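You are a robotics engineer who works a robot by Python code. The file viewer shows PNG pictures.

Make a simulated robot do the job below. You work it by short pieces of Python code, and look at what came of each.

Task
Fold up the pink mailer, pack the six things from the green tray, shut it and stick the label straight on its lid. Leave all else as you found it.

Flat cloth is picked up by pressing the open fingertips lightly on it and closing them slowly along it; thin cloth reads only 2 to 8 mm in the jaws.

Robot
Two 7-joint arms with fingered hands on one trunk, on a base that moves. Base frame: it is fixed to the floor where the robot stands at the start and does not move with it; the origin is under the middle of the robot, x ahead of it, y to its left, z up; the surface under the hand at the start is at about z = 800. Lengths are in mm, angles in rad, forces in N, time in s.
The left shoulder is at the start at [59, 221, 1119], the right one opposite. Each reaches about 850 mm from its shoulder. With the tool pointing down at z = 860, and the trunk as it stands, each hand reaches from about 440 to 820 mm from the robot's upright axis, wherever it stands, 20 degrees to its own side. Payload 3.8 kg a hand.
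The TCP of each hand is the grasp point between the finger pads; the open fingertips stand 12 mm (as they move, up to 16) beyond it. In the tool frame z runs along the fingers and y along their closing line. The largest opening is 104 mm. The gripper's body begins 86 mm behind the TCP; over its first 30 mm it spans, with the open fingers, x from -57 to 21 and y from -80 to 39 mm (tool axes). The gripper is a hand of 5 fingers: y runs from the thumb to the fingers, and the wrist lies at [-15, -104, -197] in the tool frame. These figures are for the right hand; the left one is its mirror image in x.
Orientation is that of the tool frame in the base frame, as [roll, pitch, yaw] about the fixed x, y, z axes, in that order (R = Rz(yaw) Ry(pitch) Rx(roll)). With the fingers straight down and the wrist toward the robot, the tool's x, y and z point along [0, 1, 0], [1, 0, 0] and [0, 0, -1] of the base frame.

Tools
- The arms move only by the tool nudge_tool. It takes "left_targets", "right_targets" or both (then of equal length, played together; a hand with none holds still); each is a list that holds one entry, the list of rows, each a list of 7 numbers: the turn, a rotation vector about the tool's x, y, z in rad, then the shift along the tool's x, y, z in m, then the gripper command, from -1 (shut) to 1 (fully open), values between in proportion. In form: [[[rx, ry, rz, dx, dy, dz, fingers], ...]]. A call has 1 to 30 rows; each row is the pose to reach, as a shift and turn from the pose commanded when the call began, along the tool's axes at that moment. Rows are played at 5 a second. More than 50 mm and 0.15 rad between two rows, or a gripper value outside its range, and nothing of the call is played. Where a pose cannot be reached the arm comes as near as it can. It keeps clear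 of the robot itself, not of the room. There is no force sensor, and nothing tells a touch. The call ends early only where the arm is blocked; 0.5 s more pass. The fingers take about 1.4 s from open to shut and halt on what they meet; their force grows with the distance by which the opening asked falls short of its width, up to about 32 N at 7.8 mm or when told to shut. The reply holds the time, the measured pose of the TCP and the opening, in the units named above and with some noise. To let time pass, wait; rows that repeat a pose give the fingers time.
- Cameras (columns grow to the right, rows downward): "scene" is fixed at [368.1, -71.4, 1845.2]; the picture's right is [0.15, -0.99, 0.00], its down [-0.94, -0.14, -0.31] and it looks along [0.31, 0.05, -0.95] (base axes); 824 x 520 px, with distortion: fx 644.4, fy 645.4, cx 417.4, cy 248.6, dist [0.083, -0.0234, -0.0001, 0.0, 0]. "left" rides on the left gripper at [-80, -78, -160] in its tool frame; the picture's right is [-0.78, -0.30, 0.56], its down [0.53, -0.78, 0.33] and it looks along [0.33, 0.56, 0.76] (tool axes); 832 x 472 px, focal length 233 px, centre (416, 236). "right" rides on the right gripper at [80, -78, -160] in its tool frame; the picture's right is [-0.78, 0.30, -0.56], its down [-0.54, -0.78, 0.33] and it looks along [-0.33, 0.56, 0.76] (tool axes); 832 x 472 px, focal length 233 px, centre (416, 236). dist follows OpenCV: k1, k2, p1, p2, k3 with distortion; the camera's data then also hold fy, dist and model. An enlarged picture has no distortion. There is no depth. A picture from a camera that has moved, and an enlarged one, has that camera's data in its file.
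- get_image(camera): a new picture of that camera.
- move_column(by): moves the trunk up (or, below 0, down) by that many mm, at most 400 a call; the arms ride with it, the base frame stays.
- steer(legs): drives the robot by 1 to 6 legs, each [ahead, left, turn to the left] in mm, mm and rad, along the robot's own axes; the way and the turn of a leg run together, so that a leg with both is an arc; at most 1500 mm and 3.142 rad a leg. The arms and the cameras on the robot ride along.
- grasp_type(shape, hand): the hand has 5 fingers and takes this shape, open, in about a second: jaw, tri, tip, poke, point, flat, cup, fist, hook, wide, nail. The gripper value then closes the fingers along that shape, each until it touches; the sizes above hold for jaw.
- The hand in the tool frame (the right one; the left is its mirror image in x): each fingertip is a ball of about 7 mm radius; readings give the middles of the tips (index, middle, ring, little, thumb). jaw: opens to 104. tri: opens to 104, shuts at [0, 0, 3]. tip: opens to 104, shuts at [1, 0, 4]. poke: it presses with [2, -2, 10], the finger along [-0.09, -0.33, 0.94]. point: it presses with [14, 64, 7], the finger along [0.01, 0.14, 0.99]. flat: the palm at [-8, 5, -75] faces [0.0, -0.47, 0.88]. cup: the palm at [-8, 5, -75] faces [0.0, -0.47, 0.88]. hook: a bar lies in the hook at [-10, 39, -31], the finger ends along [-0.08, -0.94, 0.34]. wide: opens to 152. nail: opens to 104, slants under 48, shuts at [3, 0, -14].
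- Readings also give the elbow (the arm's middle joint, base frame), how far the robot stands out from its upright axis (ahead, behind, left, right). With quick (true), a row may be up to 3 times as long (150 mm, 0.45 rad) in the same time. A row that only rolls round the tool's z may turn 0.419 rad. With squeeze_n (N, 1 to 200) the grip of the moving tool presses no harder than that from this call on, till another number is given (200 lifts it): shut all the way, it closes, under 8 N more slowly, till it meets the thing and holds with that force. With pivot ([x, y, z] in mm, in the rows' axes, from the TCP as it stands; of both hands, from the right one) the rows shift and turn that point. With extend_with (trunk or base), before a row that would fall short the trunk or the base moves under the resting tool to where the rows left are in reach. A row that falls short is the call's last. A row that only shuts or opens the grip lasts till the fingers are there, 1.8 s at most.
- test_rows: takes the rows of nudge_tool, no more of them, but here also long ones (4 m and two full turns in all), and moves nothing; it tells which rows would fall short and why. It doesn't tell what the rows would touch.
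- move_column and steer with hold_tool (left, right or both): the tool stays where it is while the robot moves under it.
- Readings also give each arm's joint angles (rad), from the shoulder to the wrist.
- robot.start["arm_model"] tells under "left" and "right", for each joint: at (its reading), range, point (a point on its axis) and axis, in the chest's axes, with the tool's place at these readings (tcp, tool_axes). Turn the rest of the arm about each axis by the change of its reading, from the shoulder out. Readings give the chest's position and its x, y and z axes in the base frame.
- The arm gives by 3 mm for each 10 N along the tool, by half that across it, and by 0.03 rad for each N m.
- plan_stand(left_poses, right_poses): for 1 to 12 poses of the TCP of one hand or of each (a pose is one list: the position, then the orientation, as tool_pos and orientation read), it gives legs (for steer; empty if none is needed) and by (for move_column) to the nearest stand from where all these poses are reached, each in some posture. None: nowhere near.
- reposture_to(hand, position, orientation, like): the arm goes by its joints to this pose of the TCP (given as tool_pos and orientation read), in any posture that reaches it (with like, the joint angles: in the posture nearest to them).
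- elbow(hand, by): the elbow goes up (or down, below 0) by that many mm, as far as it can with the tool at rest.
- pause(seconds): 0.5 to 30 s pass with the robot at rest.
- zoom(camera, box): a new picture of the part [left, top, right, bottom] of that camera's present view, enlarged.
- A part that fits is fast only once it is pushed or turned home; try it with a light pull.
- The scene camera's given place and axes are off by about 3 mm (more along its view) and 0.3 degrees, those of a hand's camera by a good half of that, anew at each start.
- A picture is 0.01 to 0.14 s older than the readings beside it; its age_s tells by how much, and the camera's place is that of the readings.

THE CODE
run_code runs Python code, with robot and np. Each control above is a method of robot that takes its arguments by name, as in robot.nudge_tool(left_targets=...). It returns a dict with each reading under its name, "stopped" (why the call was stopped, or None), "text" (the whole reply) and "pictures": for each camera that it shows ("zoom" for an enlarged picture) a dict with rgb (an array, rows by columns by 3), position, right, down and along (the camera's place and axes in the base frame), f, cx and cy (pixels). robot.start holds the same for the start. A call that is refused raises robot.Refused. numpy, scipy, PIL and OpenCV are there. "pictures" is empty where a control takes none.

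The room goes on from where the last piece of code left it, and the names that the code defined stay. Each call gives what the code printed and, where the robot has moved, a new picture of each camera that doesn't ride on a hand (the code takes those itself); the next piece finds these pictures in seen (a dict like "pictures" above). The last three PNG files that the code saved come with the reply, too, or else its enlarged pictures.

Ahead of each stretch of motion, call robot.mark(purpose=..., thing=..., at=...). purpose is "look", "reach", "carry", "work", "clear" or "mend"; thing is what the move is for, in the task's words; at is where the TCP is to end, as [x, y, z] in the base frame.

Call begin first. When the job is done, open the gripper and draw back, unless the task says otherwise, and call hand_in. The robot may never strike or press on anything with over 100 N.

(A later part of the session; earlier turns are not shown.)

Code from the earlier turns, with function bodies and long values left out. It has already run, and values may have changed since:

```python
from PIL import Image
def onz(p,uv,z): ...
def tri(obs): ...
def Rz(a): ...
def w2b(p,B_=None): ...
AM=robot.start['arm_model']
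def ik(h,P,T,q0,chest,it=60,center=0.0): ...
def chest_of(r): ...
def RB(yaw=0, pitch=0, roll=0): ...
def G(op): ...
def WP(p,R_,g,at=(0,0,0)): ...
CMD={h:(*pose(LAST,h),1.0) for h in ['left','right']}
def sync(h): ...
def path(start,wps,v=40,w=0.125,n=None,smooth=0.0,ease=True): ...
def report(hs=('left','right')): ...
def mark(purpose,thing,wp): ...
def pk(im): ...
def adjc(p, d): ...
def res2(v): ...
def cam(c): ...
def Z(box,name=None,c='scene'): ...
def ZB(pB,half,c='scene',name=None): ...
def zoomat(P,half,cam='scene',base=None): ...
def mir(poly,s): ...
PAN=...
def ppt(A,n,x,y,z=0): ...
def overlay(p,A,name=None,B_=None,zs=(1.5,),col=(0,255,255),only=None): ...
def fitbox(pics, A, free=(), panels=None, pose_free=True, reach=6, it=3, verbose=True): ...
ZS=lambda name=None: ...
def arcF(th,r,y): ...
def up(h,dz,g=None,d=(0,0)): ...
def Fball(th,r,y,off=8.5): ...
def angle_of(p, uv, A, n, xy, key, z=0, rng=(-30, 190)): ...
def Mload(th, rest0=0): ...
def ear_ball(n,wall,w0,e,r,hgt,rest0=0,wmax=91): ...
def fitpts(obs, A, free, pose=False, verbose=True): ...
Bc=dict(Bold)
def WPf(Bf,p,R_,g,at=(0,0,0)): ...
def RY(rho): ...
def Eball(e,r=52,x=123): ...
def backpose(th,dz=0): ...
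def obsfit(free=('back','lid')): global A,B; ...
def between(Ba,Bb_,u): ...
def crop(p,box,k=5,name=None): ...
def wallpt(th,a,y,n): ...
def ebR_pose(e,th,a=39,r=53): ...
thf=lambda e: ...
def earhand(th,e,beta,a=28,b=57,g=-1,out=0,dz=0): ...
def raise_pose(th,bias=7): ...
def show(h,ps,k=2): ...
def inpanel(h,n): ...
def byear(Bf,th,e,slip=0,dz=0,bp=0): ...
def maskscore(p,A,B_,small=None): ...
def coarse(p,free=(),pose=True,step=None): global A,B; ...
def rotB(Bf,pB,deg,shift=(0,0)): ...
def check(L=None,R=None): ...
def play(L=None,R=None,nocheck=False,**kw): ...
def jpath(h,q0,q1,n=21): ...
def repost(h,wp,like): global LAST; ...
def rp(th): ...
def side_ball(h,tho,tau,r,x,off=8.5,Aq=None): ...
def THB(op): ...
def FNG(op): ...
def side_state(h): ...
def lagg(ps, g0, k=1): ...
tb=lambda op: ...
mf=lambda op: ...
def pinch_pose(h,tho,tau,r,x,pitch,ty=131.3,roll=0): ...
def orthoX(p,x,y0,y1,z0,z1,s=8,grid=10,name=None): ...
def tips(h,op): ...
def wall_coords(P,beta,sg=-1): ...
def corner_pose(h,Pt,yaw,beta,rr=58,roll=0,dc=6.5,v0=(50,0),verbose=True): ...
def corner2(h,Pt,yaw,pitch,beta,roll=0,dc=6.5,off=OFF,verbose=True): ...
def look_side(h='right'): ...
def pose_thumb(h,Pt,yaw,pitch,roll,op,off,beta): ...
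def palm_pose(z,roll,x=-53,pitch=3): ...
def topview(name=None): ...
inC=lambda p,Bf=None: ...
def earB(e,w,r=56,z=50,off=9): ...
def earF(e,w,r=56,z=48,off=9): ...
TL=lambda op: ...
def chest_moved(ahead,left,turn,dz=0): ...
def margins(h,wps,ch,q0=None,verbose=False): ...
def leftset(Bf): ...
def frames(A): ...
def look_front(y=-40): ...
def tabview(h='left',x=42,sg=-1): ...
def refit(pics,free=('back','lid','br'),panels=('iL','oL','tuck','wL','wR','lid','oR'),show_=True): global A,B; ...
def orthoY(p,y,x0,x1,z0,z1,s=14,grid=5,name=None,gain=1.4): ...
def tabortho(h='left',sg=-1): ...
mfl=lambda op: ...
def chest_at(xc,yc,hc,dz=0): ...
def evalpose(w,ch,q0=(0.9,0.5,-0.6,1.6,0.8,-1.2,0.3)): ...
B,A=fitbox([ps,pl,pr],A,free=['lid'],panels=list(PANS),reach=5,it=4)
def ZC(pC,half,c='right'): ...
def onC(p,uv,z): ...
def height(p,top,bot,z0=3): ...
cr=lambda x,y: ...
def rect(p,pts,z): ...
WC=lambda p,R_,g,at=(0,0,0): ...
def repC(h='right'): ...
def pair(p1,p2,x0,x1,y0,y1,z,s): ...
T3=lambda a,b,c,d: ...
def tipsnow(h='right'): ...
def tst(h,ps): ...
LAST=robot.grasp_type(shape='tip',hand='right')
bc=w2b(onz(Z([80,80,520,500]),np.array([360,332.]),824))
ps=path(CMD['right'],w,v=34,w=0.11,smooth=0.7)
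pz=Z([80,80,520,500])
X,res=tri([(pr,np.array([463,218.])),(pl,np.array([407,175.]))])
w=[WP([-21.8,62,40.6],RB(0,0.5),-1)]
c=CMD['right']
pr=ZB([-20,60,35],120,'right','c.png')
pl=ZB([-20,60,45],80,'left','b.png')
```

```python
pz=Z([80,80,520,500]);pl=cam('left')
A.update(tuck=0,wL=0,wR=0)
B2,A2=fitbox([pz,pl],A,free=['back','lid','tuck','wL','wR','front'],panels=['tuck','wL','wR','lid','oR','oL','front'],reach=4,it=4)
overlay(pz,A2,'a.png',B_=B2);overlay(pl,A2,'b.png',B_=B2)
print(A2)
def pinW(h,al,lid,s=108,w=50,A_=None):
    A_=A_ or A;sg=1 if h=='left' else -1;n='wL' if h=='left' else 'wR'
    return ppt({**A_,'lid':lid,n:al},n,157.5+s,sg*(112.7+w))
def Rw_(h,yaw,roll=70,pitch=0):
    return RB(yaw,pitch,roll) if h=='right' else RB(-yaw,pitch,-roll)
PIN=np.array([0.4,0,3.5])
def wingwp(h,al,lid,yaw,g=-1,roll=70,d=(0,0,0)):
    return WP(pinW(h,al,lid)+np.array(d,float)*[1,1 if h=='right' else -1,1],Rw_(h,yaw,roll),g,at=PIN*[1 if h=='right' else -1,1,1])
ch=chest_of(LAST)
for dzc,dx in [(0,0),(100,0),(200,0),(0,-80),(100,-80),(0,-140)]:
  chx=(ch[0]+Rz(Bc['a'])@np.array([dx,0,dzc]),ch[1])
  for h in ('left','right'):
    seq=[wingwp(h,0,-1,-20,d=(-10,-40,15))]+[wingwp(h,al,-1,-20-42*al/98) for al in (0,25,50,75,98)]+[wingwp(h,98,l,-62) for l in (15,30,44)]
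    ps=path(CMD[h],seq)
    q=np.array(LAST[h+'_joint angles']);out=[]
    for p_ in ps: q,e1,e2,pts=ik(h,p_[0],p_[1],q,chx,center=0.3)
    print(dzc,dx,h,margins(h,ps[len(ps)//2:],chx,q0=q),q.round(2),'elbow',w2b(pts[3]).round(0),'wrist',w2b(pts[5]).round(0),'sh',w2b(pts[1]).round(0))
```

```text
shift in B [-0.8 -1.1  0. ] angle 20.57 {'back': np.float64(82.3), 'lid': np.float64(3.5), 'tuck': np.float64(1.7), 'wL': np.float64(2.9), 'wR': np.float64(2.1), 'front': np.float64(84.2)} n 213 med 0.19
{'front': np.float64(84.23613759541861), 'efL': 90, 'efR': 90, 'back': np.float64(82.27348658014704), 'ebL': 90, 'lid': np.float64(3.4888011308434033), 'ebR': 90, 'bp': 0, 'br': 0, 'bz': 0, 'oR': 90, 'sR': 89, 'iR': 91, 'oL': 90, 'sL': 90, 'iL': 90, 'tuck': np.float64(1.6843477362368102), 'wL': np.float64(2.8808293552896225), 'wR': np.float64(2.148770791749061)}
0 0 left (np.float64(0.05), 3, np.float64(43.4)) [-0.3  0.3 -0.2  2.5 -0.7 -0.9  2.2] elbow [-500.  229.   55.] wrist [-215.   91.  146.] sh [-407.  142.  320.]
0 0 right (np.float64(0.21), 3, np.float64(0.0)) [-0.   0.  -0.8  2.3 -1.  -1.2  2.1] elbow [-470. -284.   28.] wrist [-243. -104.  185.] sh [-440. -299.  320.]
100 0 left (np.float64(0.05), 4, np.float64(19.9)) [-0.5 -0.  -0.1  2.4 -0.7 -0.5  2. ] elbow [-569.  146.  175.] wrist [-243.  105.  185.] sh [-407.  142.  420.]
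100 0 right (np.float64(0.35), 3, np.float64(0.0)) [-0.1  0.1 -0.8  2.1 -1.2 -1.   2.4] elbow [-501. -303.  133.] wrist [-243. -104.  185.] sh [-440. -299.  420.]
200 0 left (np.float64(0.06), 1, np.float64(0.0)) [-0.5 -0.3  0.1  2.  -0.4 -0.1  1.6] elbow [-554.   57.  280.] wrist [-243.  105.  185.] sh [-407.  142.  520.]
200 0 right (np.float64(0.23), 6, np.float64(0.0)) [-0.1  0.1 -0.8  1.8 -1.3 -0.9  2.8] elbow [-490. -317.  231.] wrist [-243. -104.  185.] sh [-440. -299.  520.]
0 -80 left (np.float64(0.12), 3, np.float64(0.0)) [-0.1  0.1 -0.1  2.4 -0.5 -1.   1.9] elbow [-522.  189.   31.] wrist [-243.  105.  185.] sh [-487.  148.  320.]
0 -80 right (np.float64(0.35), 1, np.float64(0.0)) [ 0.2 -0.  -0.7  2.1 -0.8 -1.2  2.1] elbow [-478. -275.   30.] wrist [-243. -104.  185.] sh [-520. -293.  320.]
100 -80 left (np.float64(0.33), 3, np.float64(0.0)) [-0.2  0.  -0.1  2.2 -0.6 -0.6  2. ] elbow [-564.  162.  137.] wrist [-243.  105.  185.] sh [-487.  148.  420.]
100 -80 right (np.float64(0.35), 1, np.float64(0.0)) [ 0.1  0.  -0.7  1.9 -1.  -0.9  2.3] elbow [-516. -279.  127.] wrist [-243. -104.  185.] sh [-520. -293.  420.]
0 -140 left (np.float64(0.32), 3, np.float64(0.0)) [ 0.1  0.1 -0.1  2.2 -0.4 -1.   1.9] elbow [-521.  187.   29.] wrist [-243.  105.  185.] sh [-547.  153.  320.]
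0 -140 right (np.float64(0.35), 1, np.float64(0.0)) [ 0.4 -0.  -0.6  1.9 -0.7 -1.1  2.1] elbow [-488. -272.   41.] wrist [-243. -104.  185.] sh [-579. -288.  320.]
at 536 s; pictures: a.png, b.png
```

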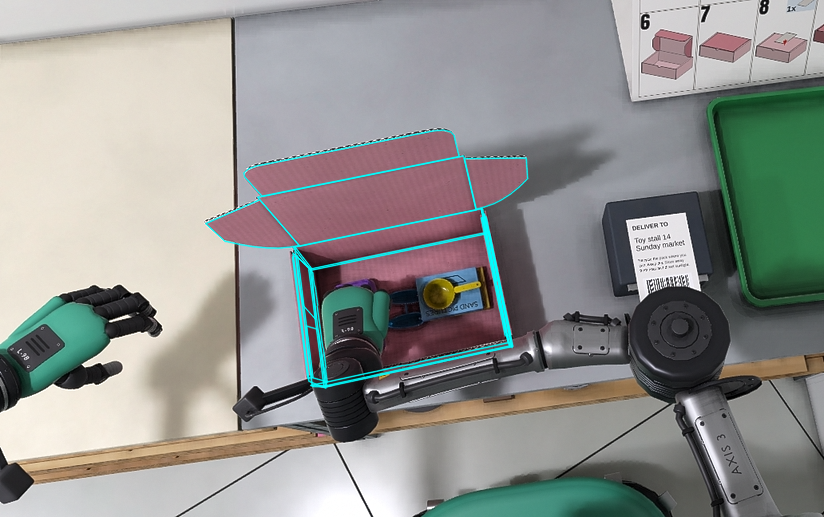

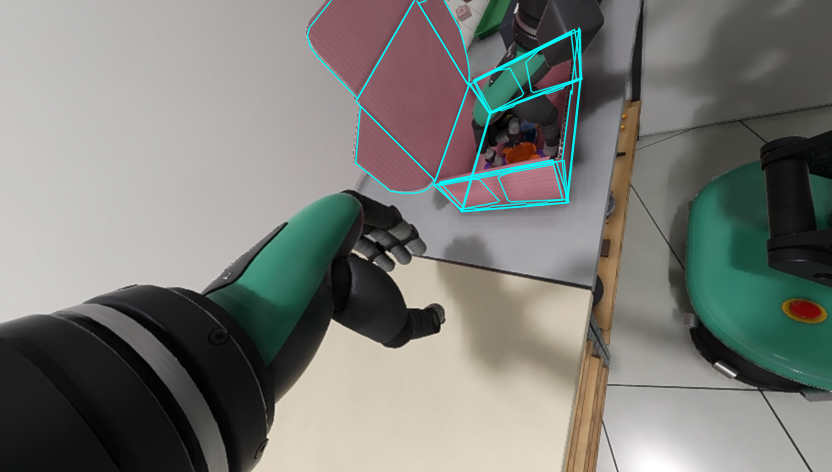

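```python
p1=ZB([70,118,70],60,'left');p2=ZB([80,-118,80],45,'scene');p3=ZB([80,118,80],45,'scene')
def ov2(p,name):
    im=overlay(p,A2,None,B_=B2,only=['back','lid','wL','wR','oL','oR','sL','sR'])
    q=dict(p);q['rgb']=im
    im=overlay(q,A,None,B_=B,only=['back','lid','wL','wR'],col=(255,255,0))
    Image.fromarray(np.vstack([p['rgb'],im])).save(name)
ov2(p1,'a.png');ov2(p2,'b.png');ov2(p3,'c.png')
```

```text
at 536 s; pictures: a.png, b.png, c.png
```

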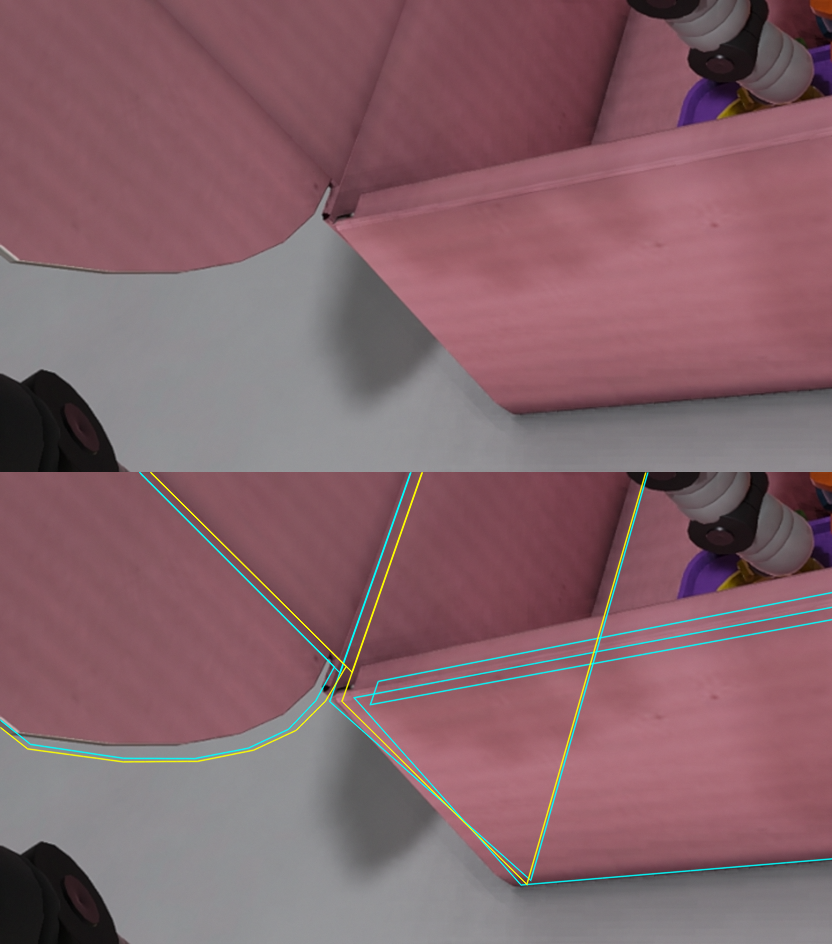

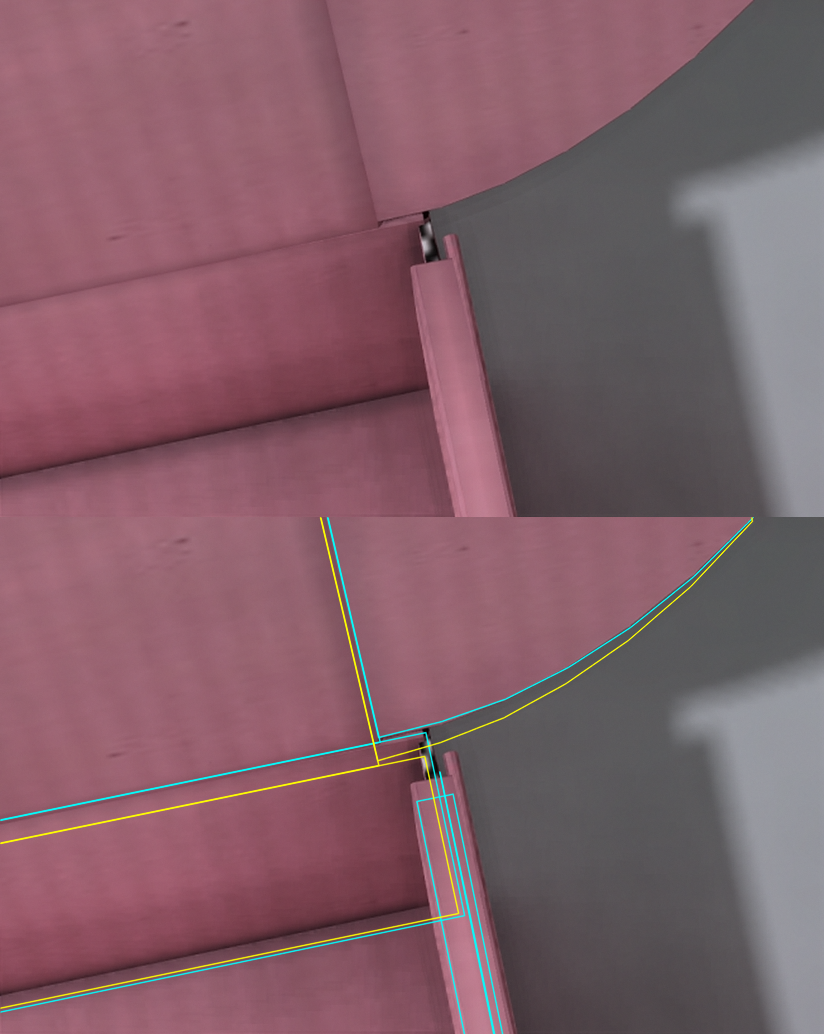

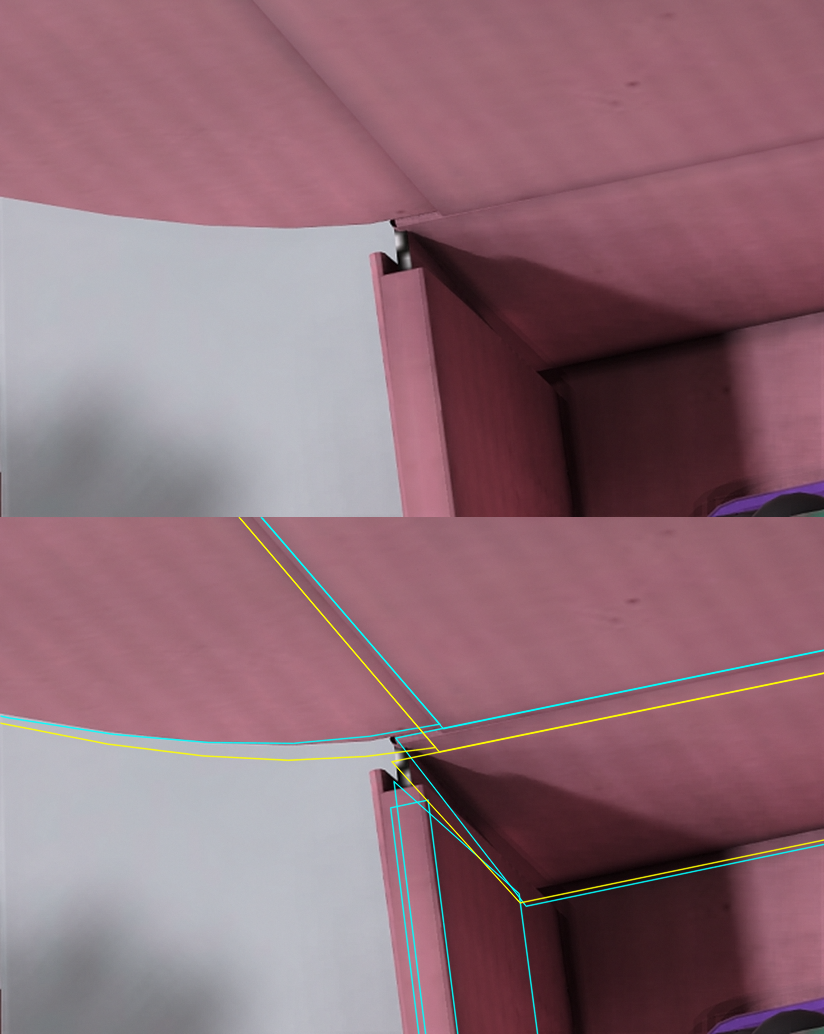

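```python
B={'o':B2['o']+Rz(B2['a'])@np.array([2.3,0,0]),'a':B2['a']}
A.update(back=84.1,lid=1.8,front=84,tuck=1.0,wL=1.5,wR=1.5)
print('hinge',ppt(A,'lid',157.5,0),'crease',ppt(A,'lid',312.8,0),'tip',ppt(A,'tuck',384.7,0))
Y0=-20
def tuckwp(th,pitch,g=-1,t=55,lid=None,d=(0,0,0)):
    p=ppt({**A,'tuck':th,'lid':A['lid'] if lid is None else lid},'tuck',312.8+t,Y0)
    return WP(p+np.array(d,float),RB(0,pitch),g,at=PIN)
g=G(50)
p0=w2b(CMD['right'][0]);print(p0)
w=[WP([p0[0],p0[1],85],RB(0,0.5),G(56)),WP([-18,45,140],RB(0,4),G(56)),WP([8,5,265],RB(0,16),g),WP([45,-16,322],RB(0,20),g),tuckwp(1,20,g,d=(-2,0,30))]
ps=path(CMD['right'],w,v=42,smooth=0.6);print(len(ps))
# clearance of the hand's far side from the lid plane on the way up
for p_ in ps:
    pts=np.array([w2b(p_[0]+p_[1]@np.array(x,float)) for x in [(0,40,8),(0,52,-15),(0,56,-40),(0,40,-85)]])
    print(w2b(p_[0]).round(0),pts[:,[0,2]].round(0).tolist())
seq=[tuckwp(th,20+58*th/105) for th in np.linspace(1,105,9)]
print(margins('right',ps+seq,chest_of(LAST)),tst('right',ps[::2]+seq))
```

```text
hinge [87.3  0.  79.3] crease [ 98.4   0.  234.2] tip [102.3   0.  306. ]
[-23.2  63.1  40.6]
11
[-23.  63.  53.] [[17.0, 45.0], [29.0, 68.0], [33.0, 93.0], [16.0, 138.0]]
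[-22.  60.  86.] [[18.0, 78.0], [30.0, 102.0], [33.0, 127.0], [17.0, 171.0]]
[-19.  50. 123.] [[21.0, 117.0], [32.0, 140.0], [35.0, 166.0], [16.0, 210.0]]
[-14.  39. 159.] [[27.0, 155.0], [36.0, 179.0], [38.0, 204.0], [17.0, 248.0]]
[ -7.  27. 195.] [[34.0, 193.0], [42.0, 218.0], [42.0, 243.0], [19.0, 285.0]]
[  1.  16. 231.] [[42.0, 232.0], [49.0, 257.0], [47.0, 282.0], [21.0, 322.0]]
[ 12.   5. 265.] [[53.0, 269.0], [58.0, 294.0], [55.0, 319.0], [27.0, 358.0]]
[ 30.  -7. 296.] [[70.0, 301.0], [74.0, 327.0], [70.0, 352.0], [41.0, 389.0]]
[ 56. -15. 317.] [[96.0, 323.0], [99.0, 349.0], [95.0, 373.0], [64.0, 410.0]]
[ 86. -19. 322.] [[127.0, 328.0], [130.0, 354.0], [125.0, 379.0], [95.0, 415.0]]
[ 98. -20. 322.] [[139.0, 329.0], [142.0, 354.0], [137.0, 379.0], [107.0, 416.0]]
(np.float64(0.34), 5, np.float64(0.0)) every row is in reach
at 536 s; pictures: scene
```

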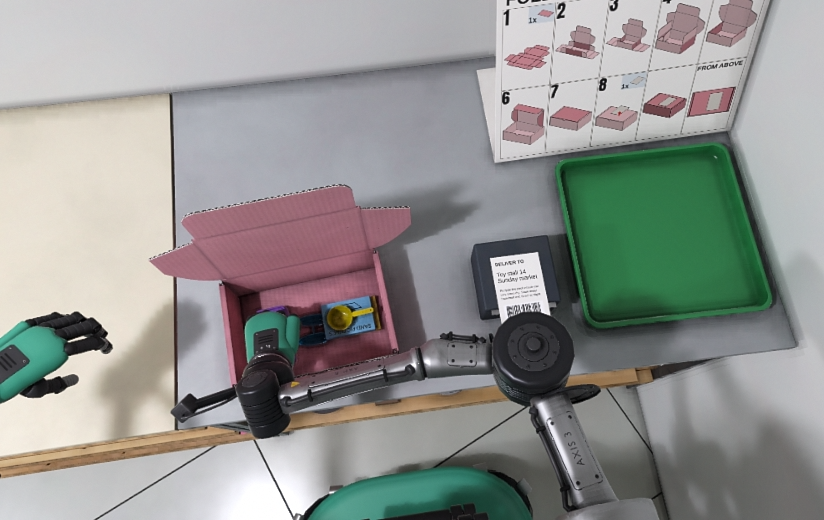

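```python
w2=w+[tuckwp(1,20,G(40))]
mark('reach','tuck flap',w2[-1])
ps=path(CMD['right'],w2,v=38,smooth=0.45);print(len(ps))
play(R=ps,squeeze_n=200)
pr=cam('right');overlay(pr,A,'c.png',only=['tuck','lid','wL','wR'])
pl=cam('left');overlay(pl,A,'b.png',only=['tuck','lid','wL','wR'])
pz=Z([80,80,520,500],'a.png')
```

```text
12
NOTE ["right joints allow a turn about the tool's z of: [1.396, -2.269]"]
right tcpB [ 97.6 -19.6 293.6] err [-2.6  0.8  1.2] rot [-0.1  0.   0.1] open 38.7 
   index [-0.5, 25.9, 4.0] [123.3 -20.1 298.7] thumb [0.9, -27.2, 3.1] [ 73.1 -18.8 281.4] 
   q [1.885, 0.18, -1.358, 1.616, 0.752, -1.552, 1.281] elbowB [-151.  -343.1  364.9]
at 539 s; pictures: scene, c.png, b.png, a.png
```

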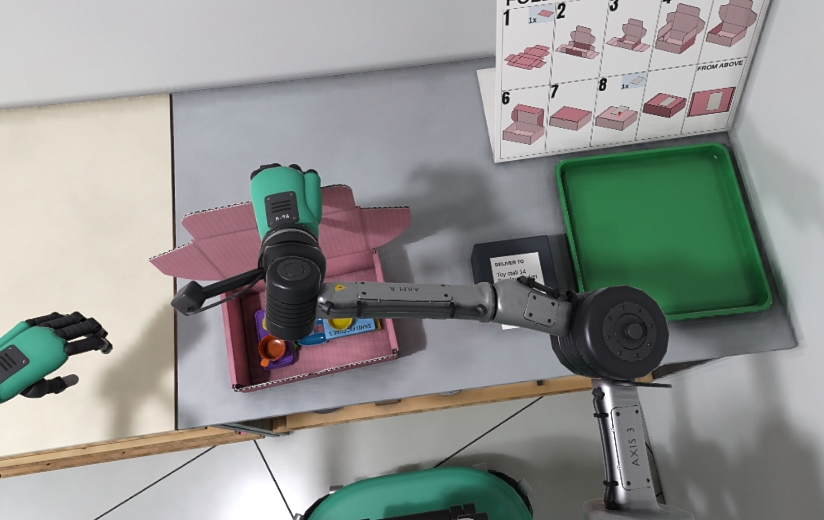

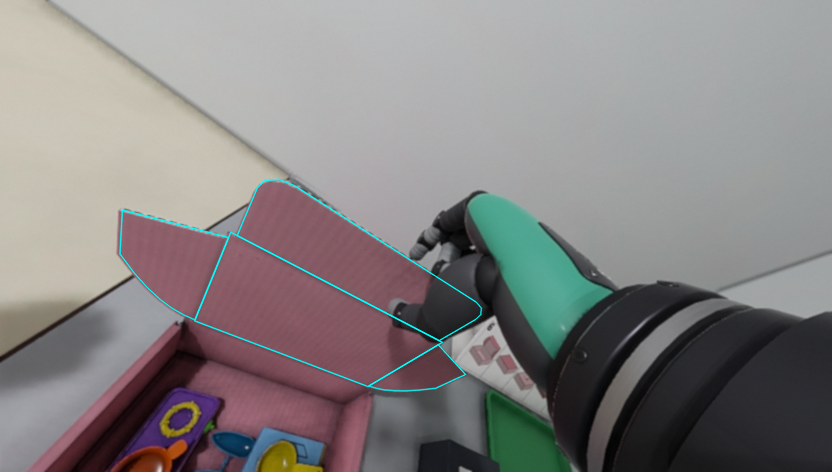

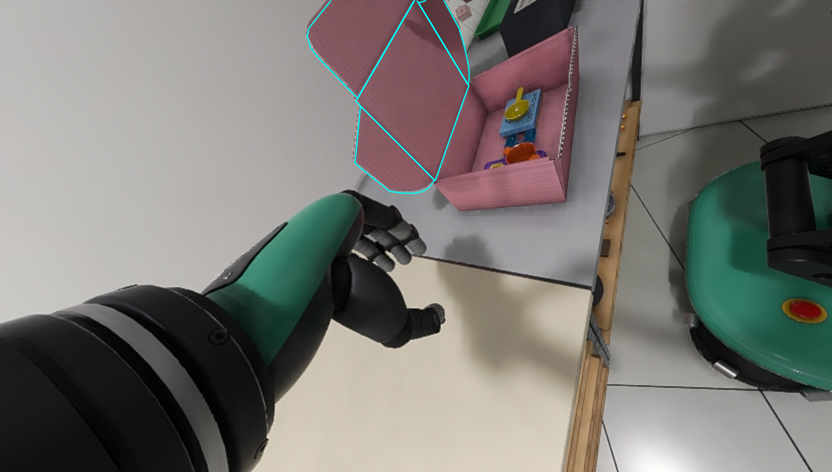

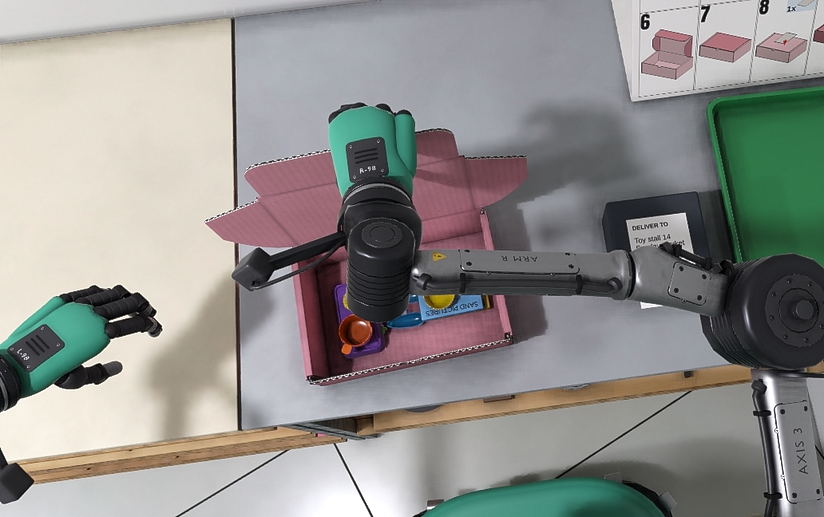

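```python
DE=np.array([2.3,0,-1.2])
a=tuckwp(1,20,G(14),d=DE);b=(a[0],a[1],-1)
mark('work','tuck flap',tuckwp(105,78))
play(R=[(a[0],a[1],G(26)),a,b],quiet=True,squeeze_n=8)
print(LAST['right_opening'],LAST['right_fingertips'][0],LAST['right_fingertips'][4])
ths=[5,13,23,33,43,51,55]
play(R=[tuckwp(th,20+58*th/105,d=DE) for th in ths])
At={**A,'tuck':55}
pr=cam('right');overlay(pr,At,'c.png',only=['tuck','lid','wL','wR','oL','front'])
pl=cam('left');overlay(pl,At,'b.png',only=['tuck','lid','wL','wR','oL'])
pz=Z([80,80,520,500]);overlay(pz,At,'a.png',only=['tuck','lid','wL','wR','oL','oR'])
```

```text
NOTE ["right joints allow a turn about the tool's z of: [1.396, -2.269]"]
1.2 [1.8, 6.6, 3.6] [0.3, -7.9, 2.5]
NOTE ["right joints allow a turn about the tool's z of: [0.524, -1.571]"]
right tcpB [ 50.4 -19.9 274.9] err [-5.   0.5  5. ] rot [ 0.3 -0.2  0.4] open 0.5 
   index [2.1, 9.6, 5.1] [ 60.4 -17.7 279.1] thumb [0.4, -3.5, 1.2] [ 49.1 -19.5 271.4] 
   q [1.848, 0.255, -1.646, 2.033, 0.12, -1.688, 1.669] elbowB [-155.8 -364.3  347.3]
at 544 s; pictures: scene, c.png, b.png, a.png
```

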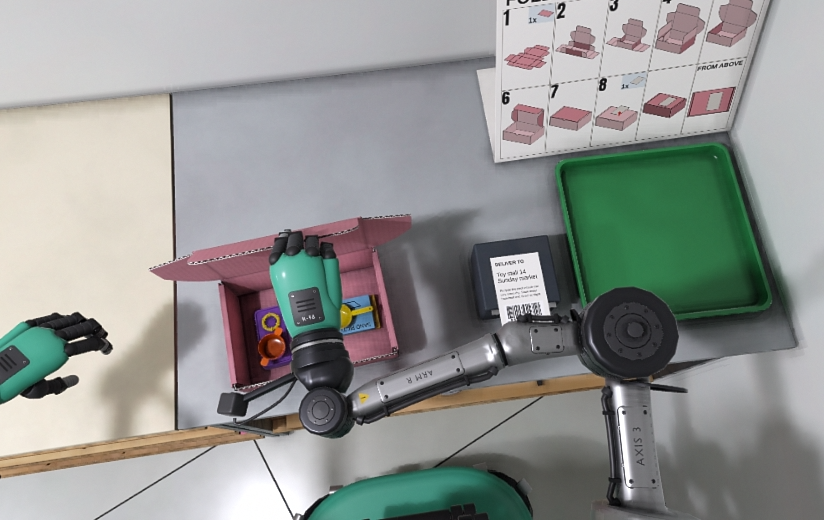

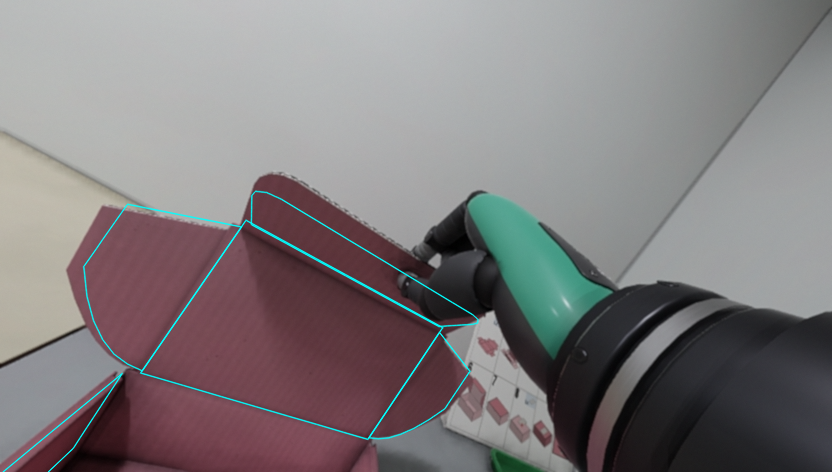

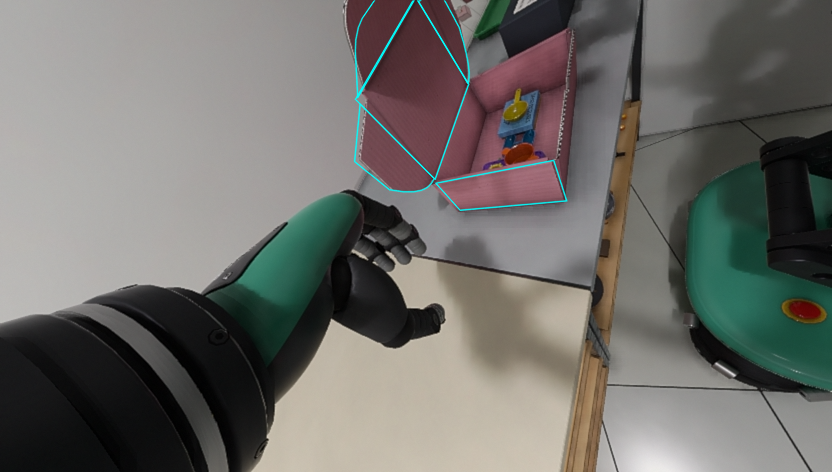

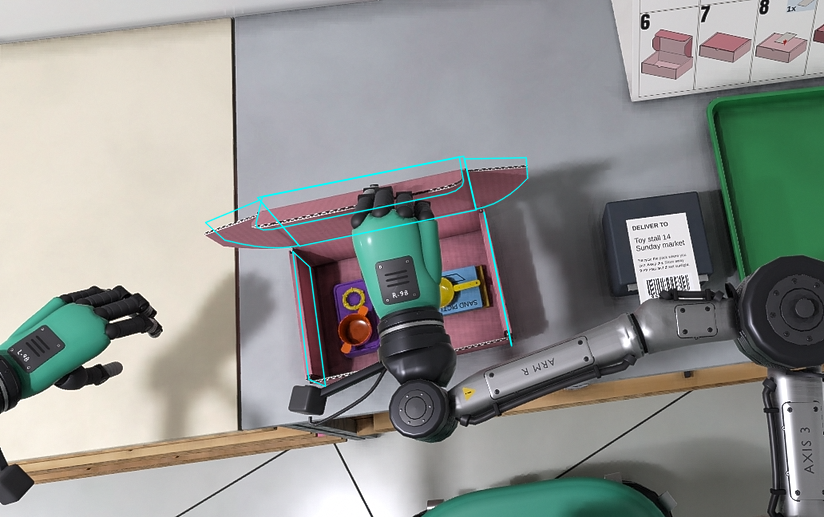

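```python
DE2=np.array([4,0,-5.5])
ths=[60,68,77,86,94,100]
play(R=[tuckwp(th,20+58*th/105,d=DE+(DE2-DE)*min(1,(i+1)/4)) for i,th in enumerate(ths)])
pr=cam('right');pl=cam('left');pz=Z([80,80,520,500])
Bq,At=fitbox([pz,pl,pr],{**A,'tuck':92,'lid':4},free=['lid','tuck'],panels=['tuck','wL','wR','lid','oR','oL'],reach=8,it=5)
overlay(pr,At,'c.png',B_=Bq,only=['tuck','lid','wL','wR','oL','front'])
overlay(pl,At,'b.png',B_=Bq,only=['tuck','lid','wL','wR','oL'])
overlay(pz,At,'a.png',B_=Bq,only=['tuck','lid','wL','wR','oL','oR'])
```

```text
NOTE ["right joints allow a turn about the tool's z of: [1.571, -2.269]"]
right tcpB [ 40.5 -20.  228.4] err [-3.8  0.4  4.5] rot [ 0.2 -0.5  0.2] open 0.7 
   index [0.8, 8.8, 5.1] [ 47.6 -19.2 235.7] thumb [1.0, -6.0, 1.9] [ 40.9 -19.  222.1] 
   q [1.677, 0.175, -1.95, 1.943, -0.541, -1.848, 1.831] elbowB [-151.7 -343.3  291.3]
shift in B [-0.1  2.   0. ] angle 20.76 {'lid': np.float64(6.1), 'tuck': np.float64(95.0)} n 274 med 0.39
at 545 s; pictures: scene, c.png, b.png, a.png
```

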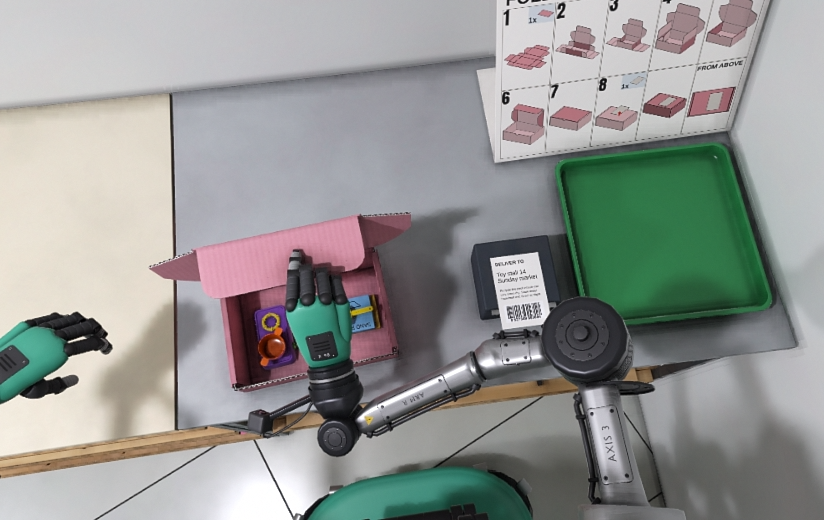

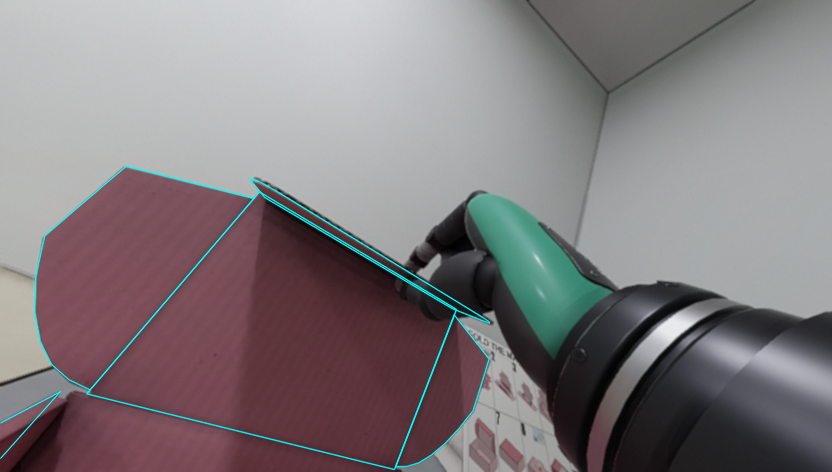

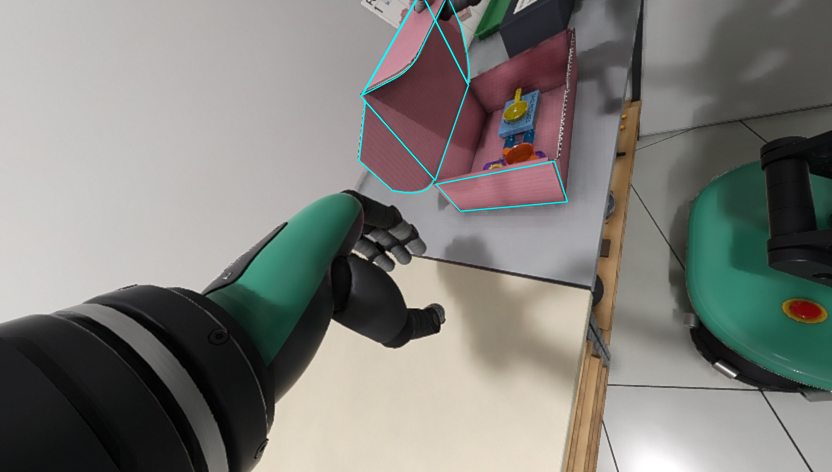

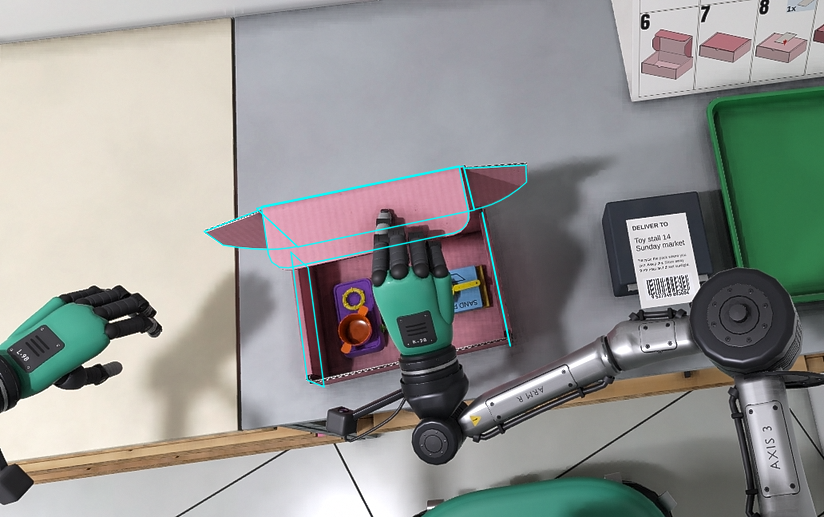

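```python
D3=np.array([4,0,-5.0])
play(R=[tuckwp(102,76,t=43,lid=5.5,d=D3),tuckwp(108,78,t=43,lid=5,d=D3)])
pr=cam('right');pl=cam('left');pz=Z([80,80,520,500])
Bq,At=fitbox([pz,pl,pr],{**A,'tuck':106,'lid':5},free=['lid','tuck'],panels=['tuck','wL','wR','lid','oR','oL'],reach=6,it=4)
ps=[tuckwp(th,pi,t=44,lid=l,d=d) for th,pi,l,d in [(100,76,5,D3),(86,71,4.5,D3),(72,65,4,(3.5,0,-4)),(60,60,3.5,(3,0,-3)),(52,57,3,(3,0,-2.5))]]
mark('clear','tuck flap',ps[-1])
ps+=[(ps[-1][0],ps[-1][1],G(40))]
play(R=ps)
pr=cam('right');pl=cam('left');pz=Z([80,80,520,500])
Bq,At=fitbox([pz,pl,pr],{**A,'tuck':48,'lid':3},free=['lid','tuck'],panels=['tuck','wL','wR','lid','oR','oL'],reach=9,it=5)
overlay(pr,At,'c.png',B_=Bq,only=['tuck','lid','wL','wR','oL','front'])
overlay(pz,At,'a.png',B_=Bq,only=['tuck','lid','wL','wR','oL','oR'])
```

```text
NOTE ["right joints allow a turn about the tool's z of: [1.745, -2.443]"]
right tcpB [ 44.8 -19.7 222.7] err [-4.5  0.7  5. ] rot [ 0.3 -1.   0.1] open 0.4 
   index [1.1, 10.1, 4.5] [ 51.1 -18.6 231.8] thumb [1.0, -6.0, 1.9] [ 45.5 -18.7 216.5] 
   q [1.632, 0.171, -1.953, 1.894, -0.639, -1.84, 1.831] elbowB [-154.8 -342.6  276.2]
shift in B [0.2 1.9 0. ] angle 20.84 {'lid': np.float64(4.6), 'tuck': np.float64(101.2)} n 273 med 0.46
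NOTE ["right joints allow a turn about the tool's z of: [1.222, -1.745]"]
right tcpB [ 58.8 -20.4 260.2] err [-3.2  0.  -2.4] rot [-0.2 -0.   0.3] open 41.3 
   index [0.7, 27.9, 4.2] [ 77.5 -19.5 281.3] thumb [0.3, -28.2, 2.8] [ 45.9 -20.2 235. ] 
   q [1.614, 0.26, -1.585, 2.012, -0.204, -1.672, 1.552] elbowB [-155.7 -363.8  281.6]
shift in B [-0.4  1.4  0. ] angle 20.84 {'lid': np.float64(0.6), 'tuck': np.float64(51.2)} n 283 med 0.24
at 549 s; pictures: scene, c.png, a.png
```

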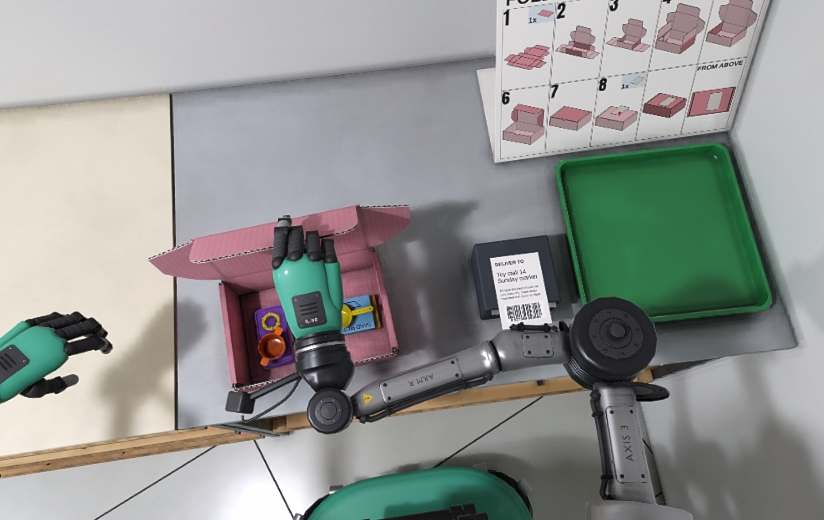

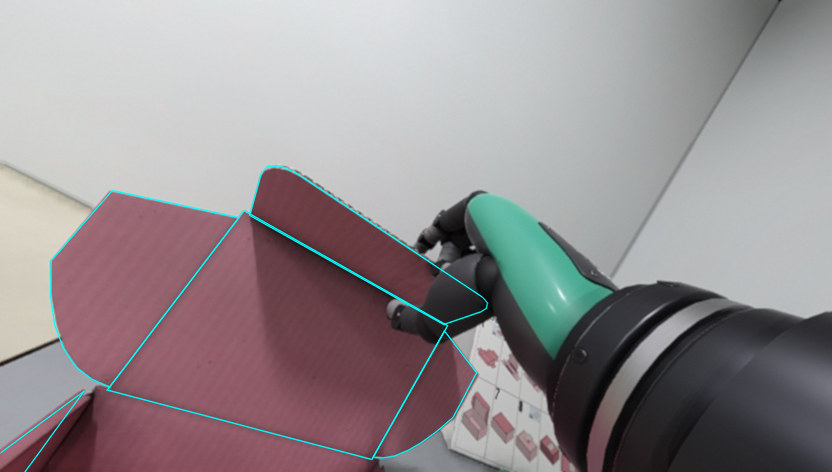

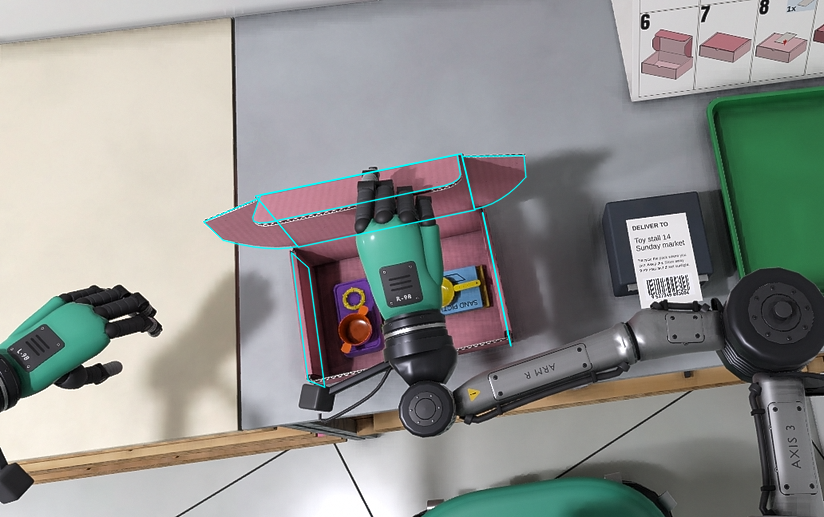

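```python
A['tuck']=51;A['lid']=1.0
B={'o':B['o']+Rz(B['a'])@np.array([-0.2,0.8,0]),'a':B['a']+np.radians(0.15)}
ch=chest_of(LAST)
def evalseq(h,seq,chx,q0=None):
    ps=path(CMD[h],seq);n0=len(path(CMD[h],seq[:1]))
    q=np.array(LAST[h+'_joint angles']) if q0 is None else q0;rg=np.array(AM[h]['range']);worst=9;wj=0;em=0
    for i,p_ in enumerate(ps):
        q,e1,e2,pts=ik(h,p_[0],p_[1],q,chx,center=0.3)
        if i>=n0-2:
            m=np.minimum(q-rg[:,0],rg[:,1]-q)
            if m.min()<worst: worst=m.min();wj=int(m.argmin())
            em=max(em,e1)
    return f'{worst:.2f}/j{wj+1}/{em:.0f}',q
wseq=lambda h:[wingwp(h,0,1,-20,d=(-10,-40,15))]+[wingwp(h,al,1,-20-42*al/98) for al in (0,25,50,75,98)]+[wingwp(h,98,l,-62) for l in (15,30,46)]
for dzc,dx,dy in [(0,-100,0),(0,-120,0),(0,-140,0),(0,-120,-40),(0,-120,40),(60,-100,0),(60,-120,0)]:
    chx=(ch[0]+Rz(Bc['a'])@np.array([dx,dy,dzc]),ch[1])
    a,ql=evalseq('left',wseq('left'),chx);b,qr=evalseq('right',wseq('right'),chx)
    c,_=evalseq('left',[WP([100,95,55],RB(-45,10,-25),-1)],chx)
    d,_=evalseq('right',[WP([-60,60,215],RB(0,40),0),WP([-100,60,75],RB(0,55),0)],chx)
    e,_=evalseq('right',[WC([-200,-367,85],RB(0,70),0),WC([-130,-367,78],RB(0,70),0),WC([-200,-367,120],RB(0,70),0),WP([-48,0,100],RB(0,58),0)],chx)
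    f,_=evalseq('left',[WP([45,0,90],RB(-50,10,-10),-1)],chx)
    print(dzc,dx,dy,'wingL',a,'wingR',b,'stop',c,'tuck',d,'label',e,'press',f)
```

```text
0 -100 0 wingL 0.19/j4/0 wingR 0.36/j2/0 stop 0.68/j6/0 tuck 0.25/j2/0 label 0.15/j4/0 press 0.90/j6/0
0 -120 0 wingL 0.26/j4/0 wingR 0.36/j2/0 stop 0.32/j4/0 tuck 0.28/j2/0 label 0.20/j4/0 press 0.89/j6/0
0 -140 0 wingL 0.33/j4/0 wingR 0.36/j2/0 stop 0.09/j4/19 tuck 0.29/j2/0 label 0.25/j4/0 press 0.88/j6/0
0 -120 -40 wingL 0.25/j4/0 wingR 0.30/j2/0 stop 0.08/j4/10 tuck 0.18/j2/0 label 0.21/j4/0 press 0.85/j6/0
0 -120 40 wingL 0.28/j4/0 wingR 0.41/j2/0 stop 0.53/j4/0 tuck 0.37/j2/0 label 0.21/j4/0 press 0.92/j2/0
60 -100 0 wingL 0.31/j4/0 wingR 0.36/j2/0 stop 0.46/j4/0 tuck 0.27/j2/0 label 0.34/j4/0 press 0.96/j6/0
60 -120 0 wingL 0.37/j4/0 wingR 0.35/j2/0 stop 0.23/j4/14 tuck 0.28/j2/0 label 0.38/j4/0 press 0.93/j2/0
at 549 s; pictures: none, as the robot has not moved
```

```python
c=CMD['right']
w=[(c[0]+Rz(B['a'])@np.array([-42,-6,36.]),c[1],G(50))]
mark('clear','tuck flap',w[-1])
play(R=path(c,w,n=3),quiet=True,squeeze_n=200)
print('hand still at',w2b(CMD['right'][0]).round(0))
wl=wingwp('left',1.5,1,-20);mark('reach','lid wings',wl)
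LAST=robot.steer(legs=[[-125,40,0]]);print(LAST['stopped'],LAST['robot x, y, heading'])
LAST=robot.grasp_type(shape='tip',hand='left')
for h in ('left','right'): sync(h)
CMD['left']=(CMD['left'][0],CMD['left'][1],1.0)
report()
pr=cam('right');pl=cam('left');pz=Z([80,80,520,500])
for pics in ([pz],[pl],[pr]):
    Bq,At=fitbox(pics,A,free=['lid','tuck','wL','wR'] if pics[0] is pz else ['lid'],panels=['tuck','wL','wR','lid','oR','oL','front'],reach=6,it=4)
overlay(pr,A,'c.png',only=['tuck','lid','wL','wR','oL','front','oR'])
overlay(pl,A,'b.png',only=['tuck','lid','wL','wR','oL','front'])
overlay(pz,A,'a.png',only=['tuck','lid','wL','wR','oL','oR'])
```

```text
NOTE ["right joints allow a turn about the tool's z of: [1.047, -4.712]"]
hand still at [ 20. -27. 299.]
None [-10.3, -103.0, 0.286]
left tcpB [-137.6  338.9  153.5] err [0. 0. 0.] rot [0. 0. 0.] open 91.4 
   index [0.1, 57.7, 2.1] [-103.1  293.3  161.2] thumb [-0.5, -59.8, 2.6] [-173.2  385.3  140.8] 
   q [0.14, 0.96, 0.543, 1.866, 1.637, -1.566, -0.717] elbowB [-492.5  439.   163.5]
right tcpB [-107.7   21.6  299.1] err [0. 0. 0.] rot [0. 0. 0.] open 49.2 
   index [0.4, 32.1, 4.1] [-86.8  22.1 323.8] thumb [0.1, -32.9, 2.4] [-123.6   21.7  270.2] 
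   q [1.663, 0.265, -1.517, 2.159, -0.136, -1.805, 1.478] elbowB [-279.9 -316.7  299.3]
shift in B [-0.1  3.8  0. ] angle 20.85 {'lid': np.float64(0.5), 'tuck': np.float64(50.4), 'wL': np.float64(-1.4), 'wR': np.float64(2.1)} n 197 med 0.09
shift in B [ 2.1 -1.1  0. ] angle 19.97 {'lid': np.float64(-0.5)} n 94 med 0.23
shift in B [1.5 1.1 0. ] angle 20.63 {'lid': np.float64(2.0)} n 98 med 0.17
at 553 s; pictures: scene, c.png, b.png, a.png
```

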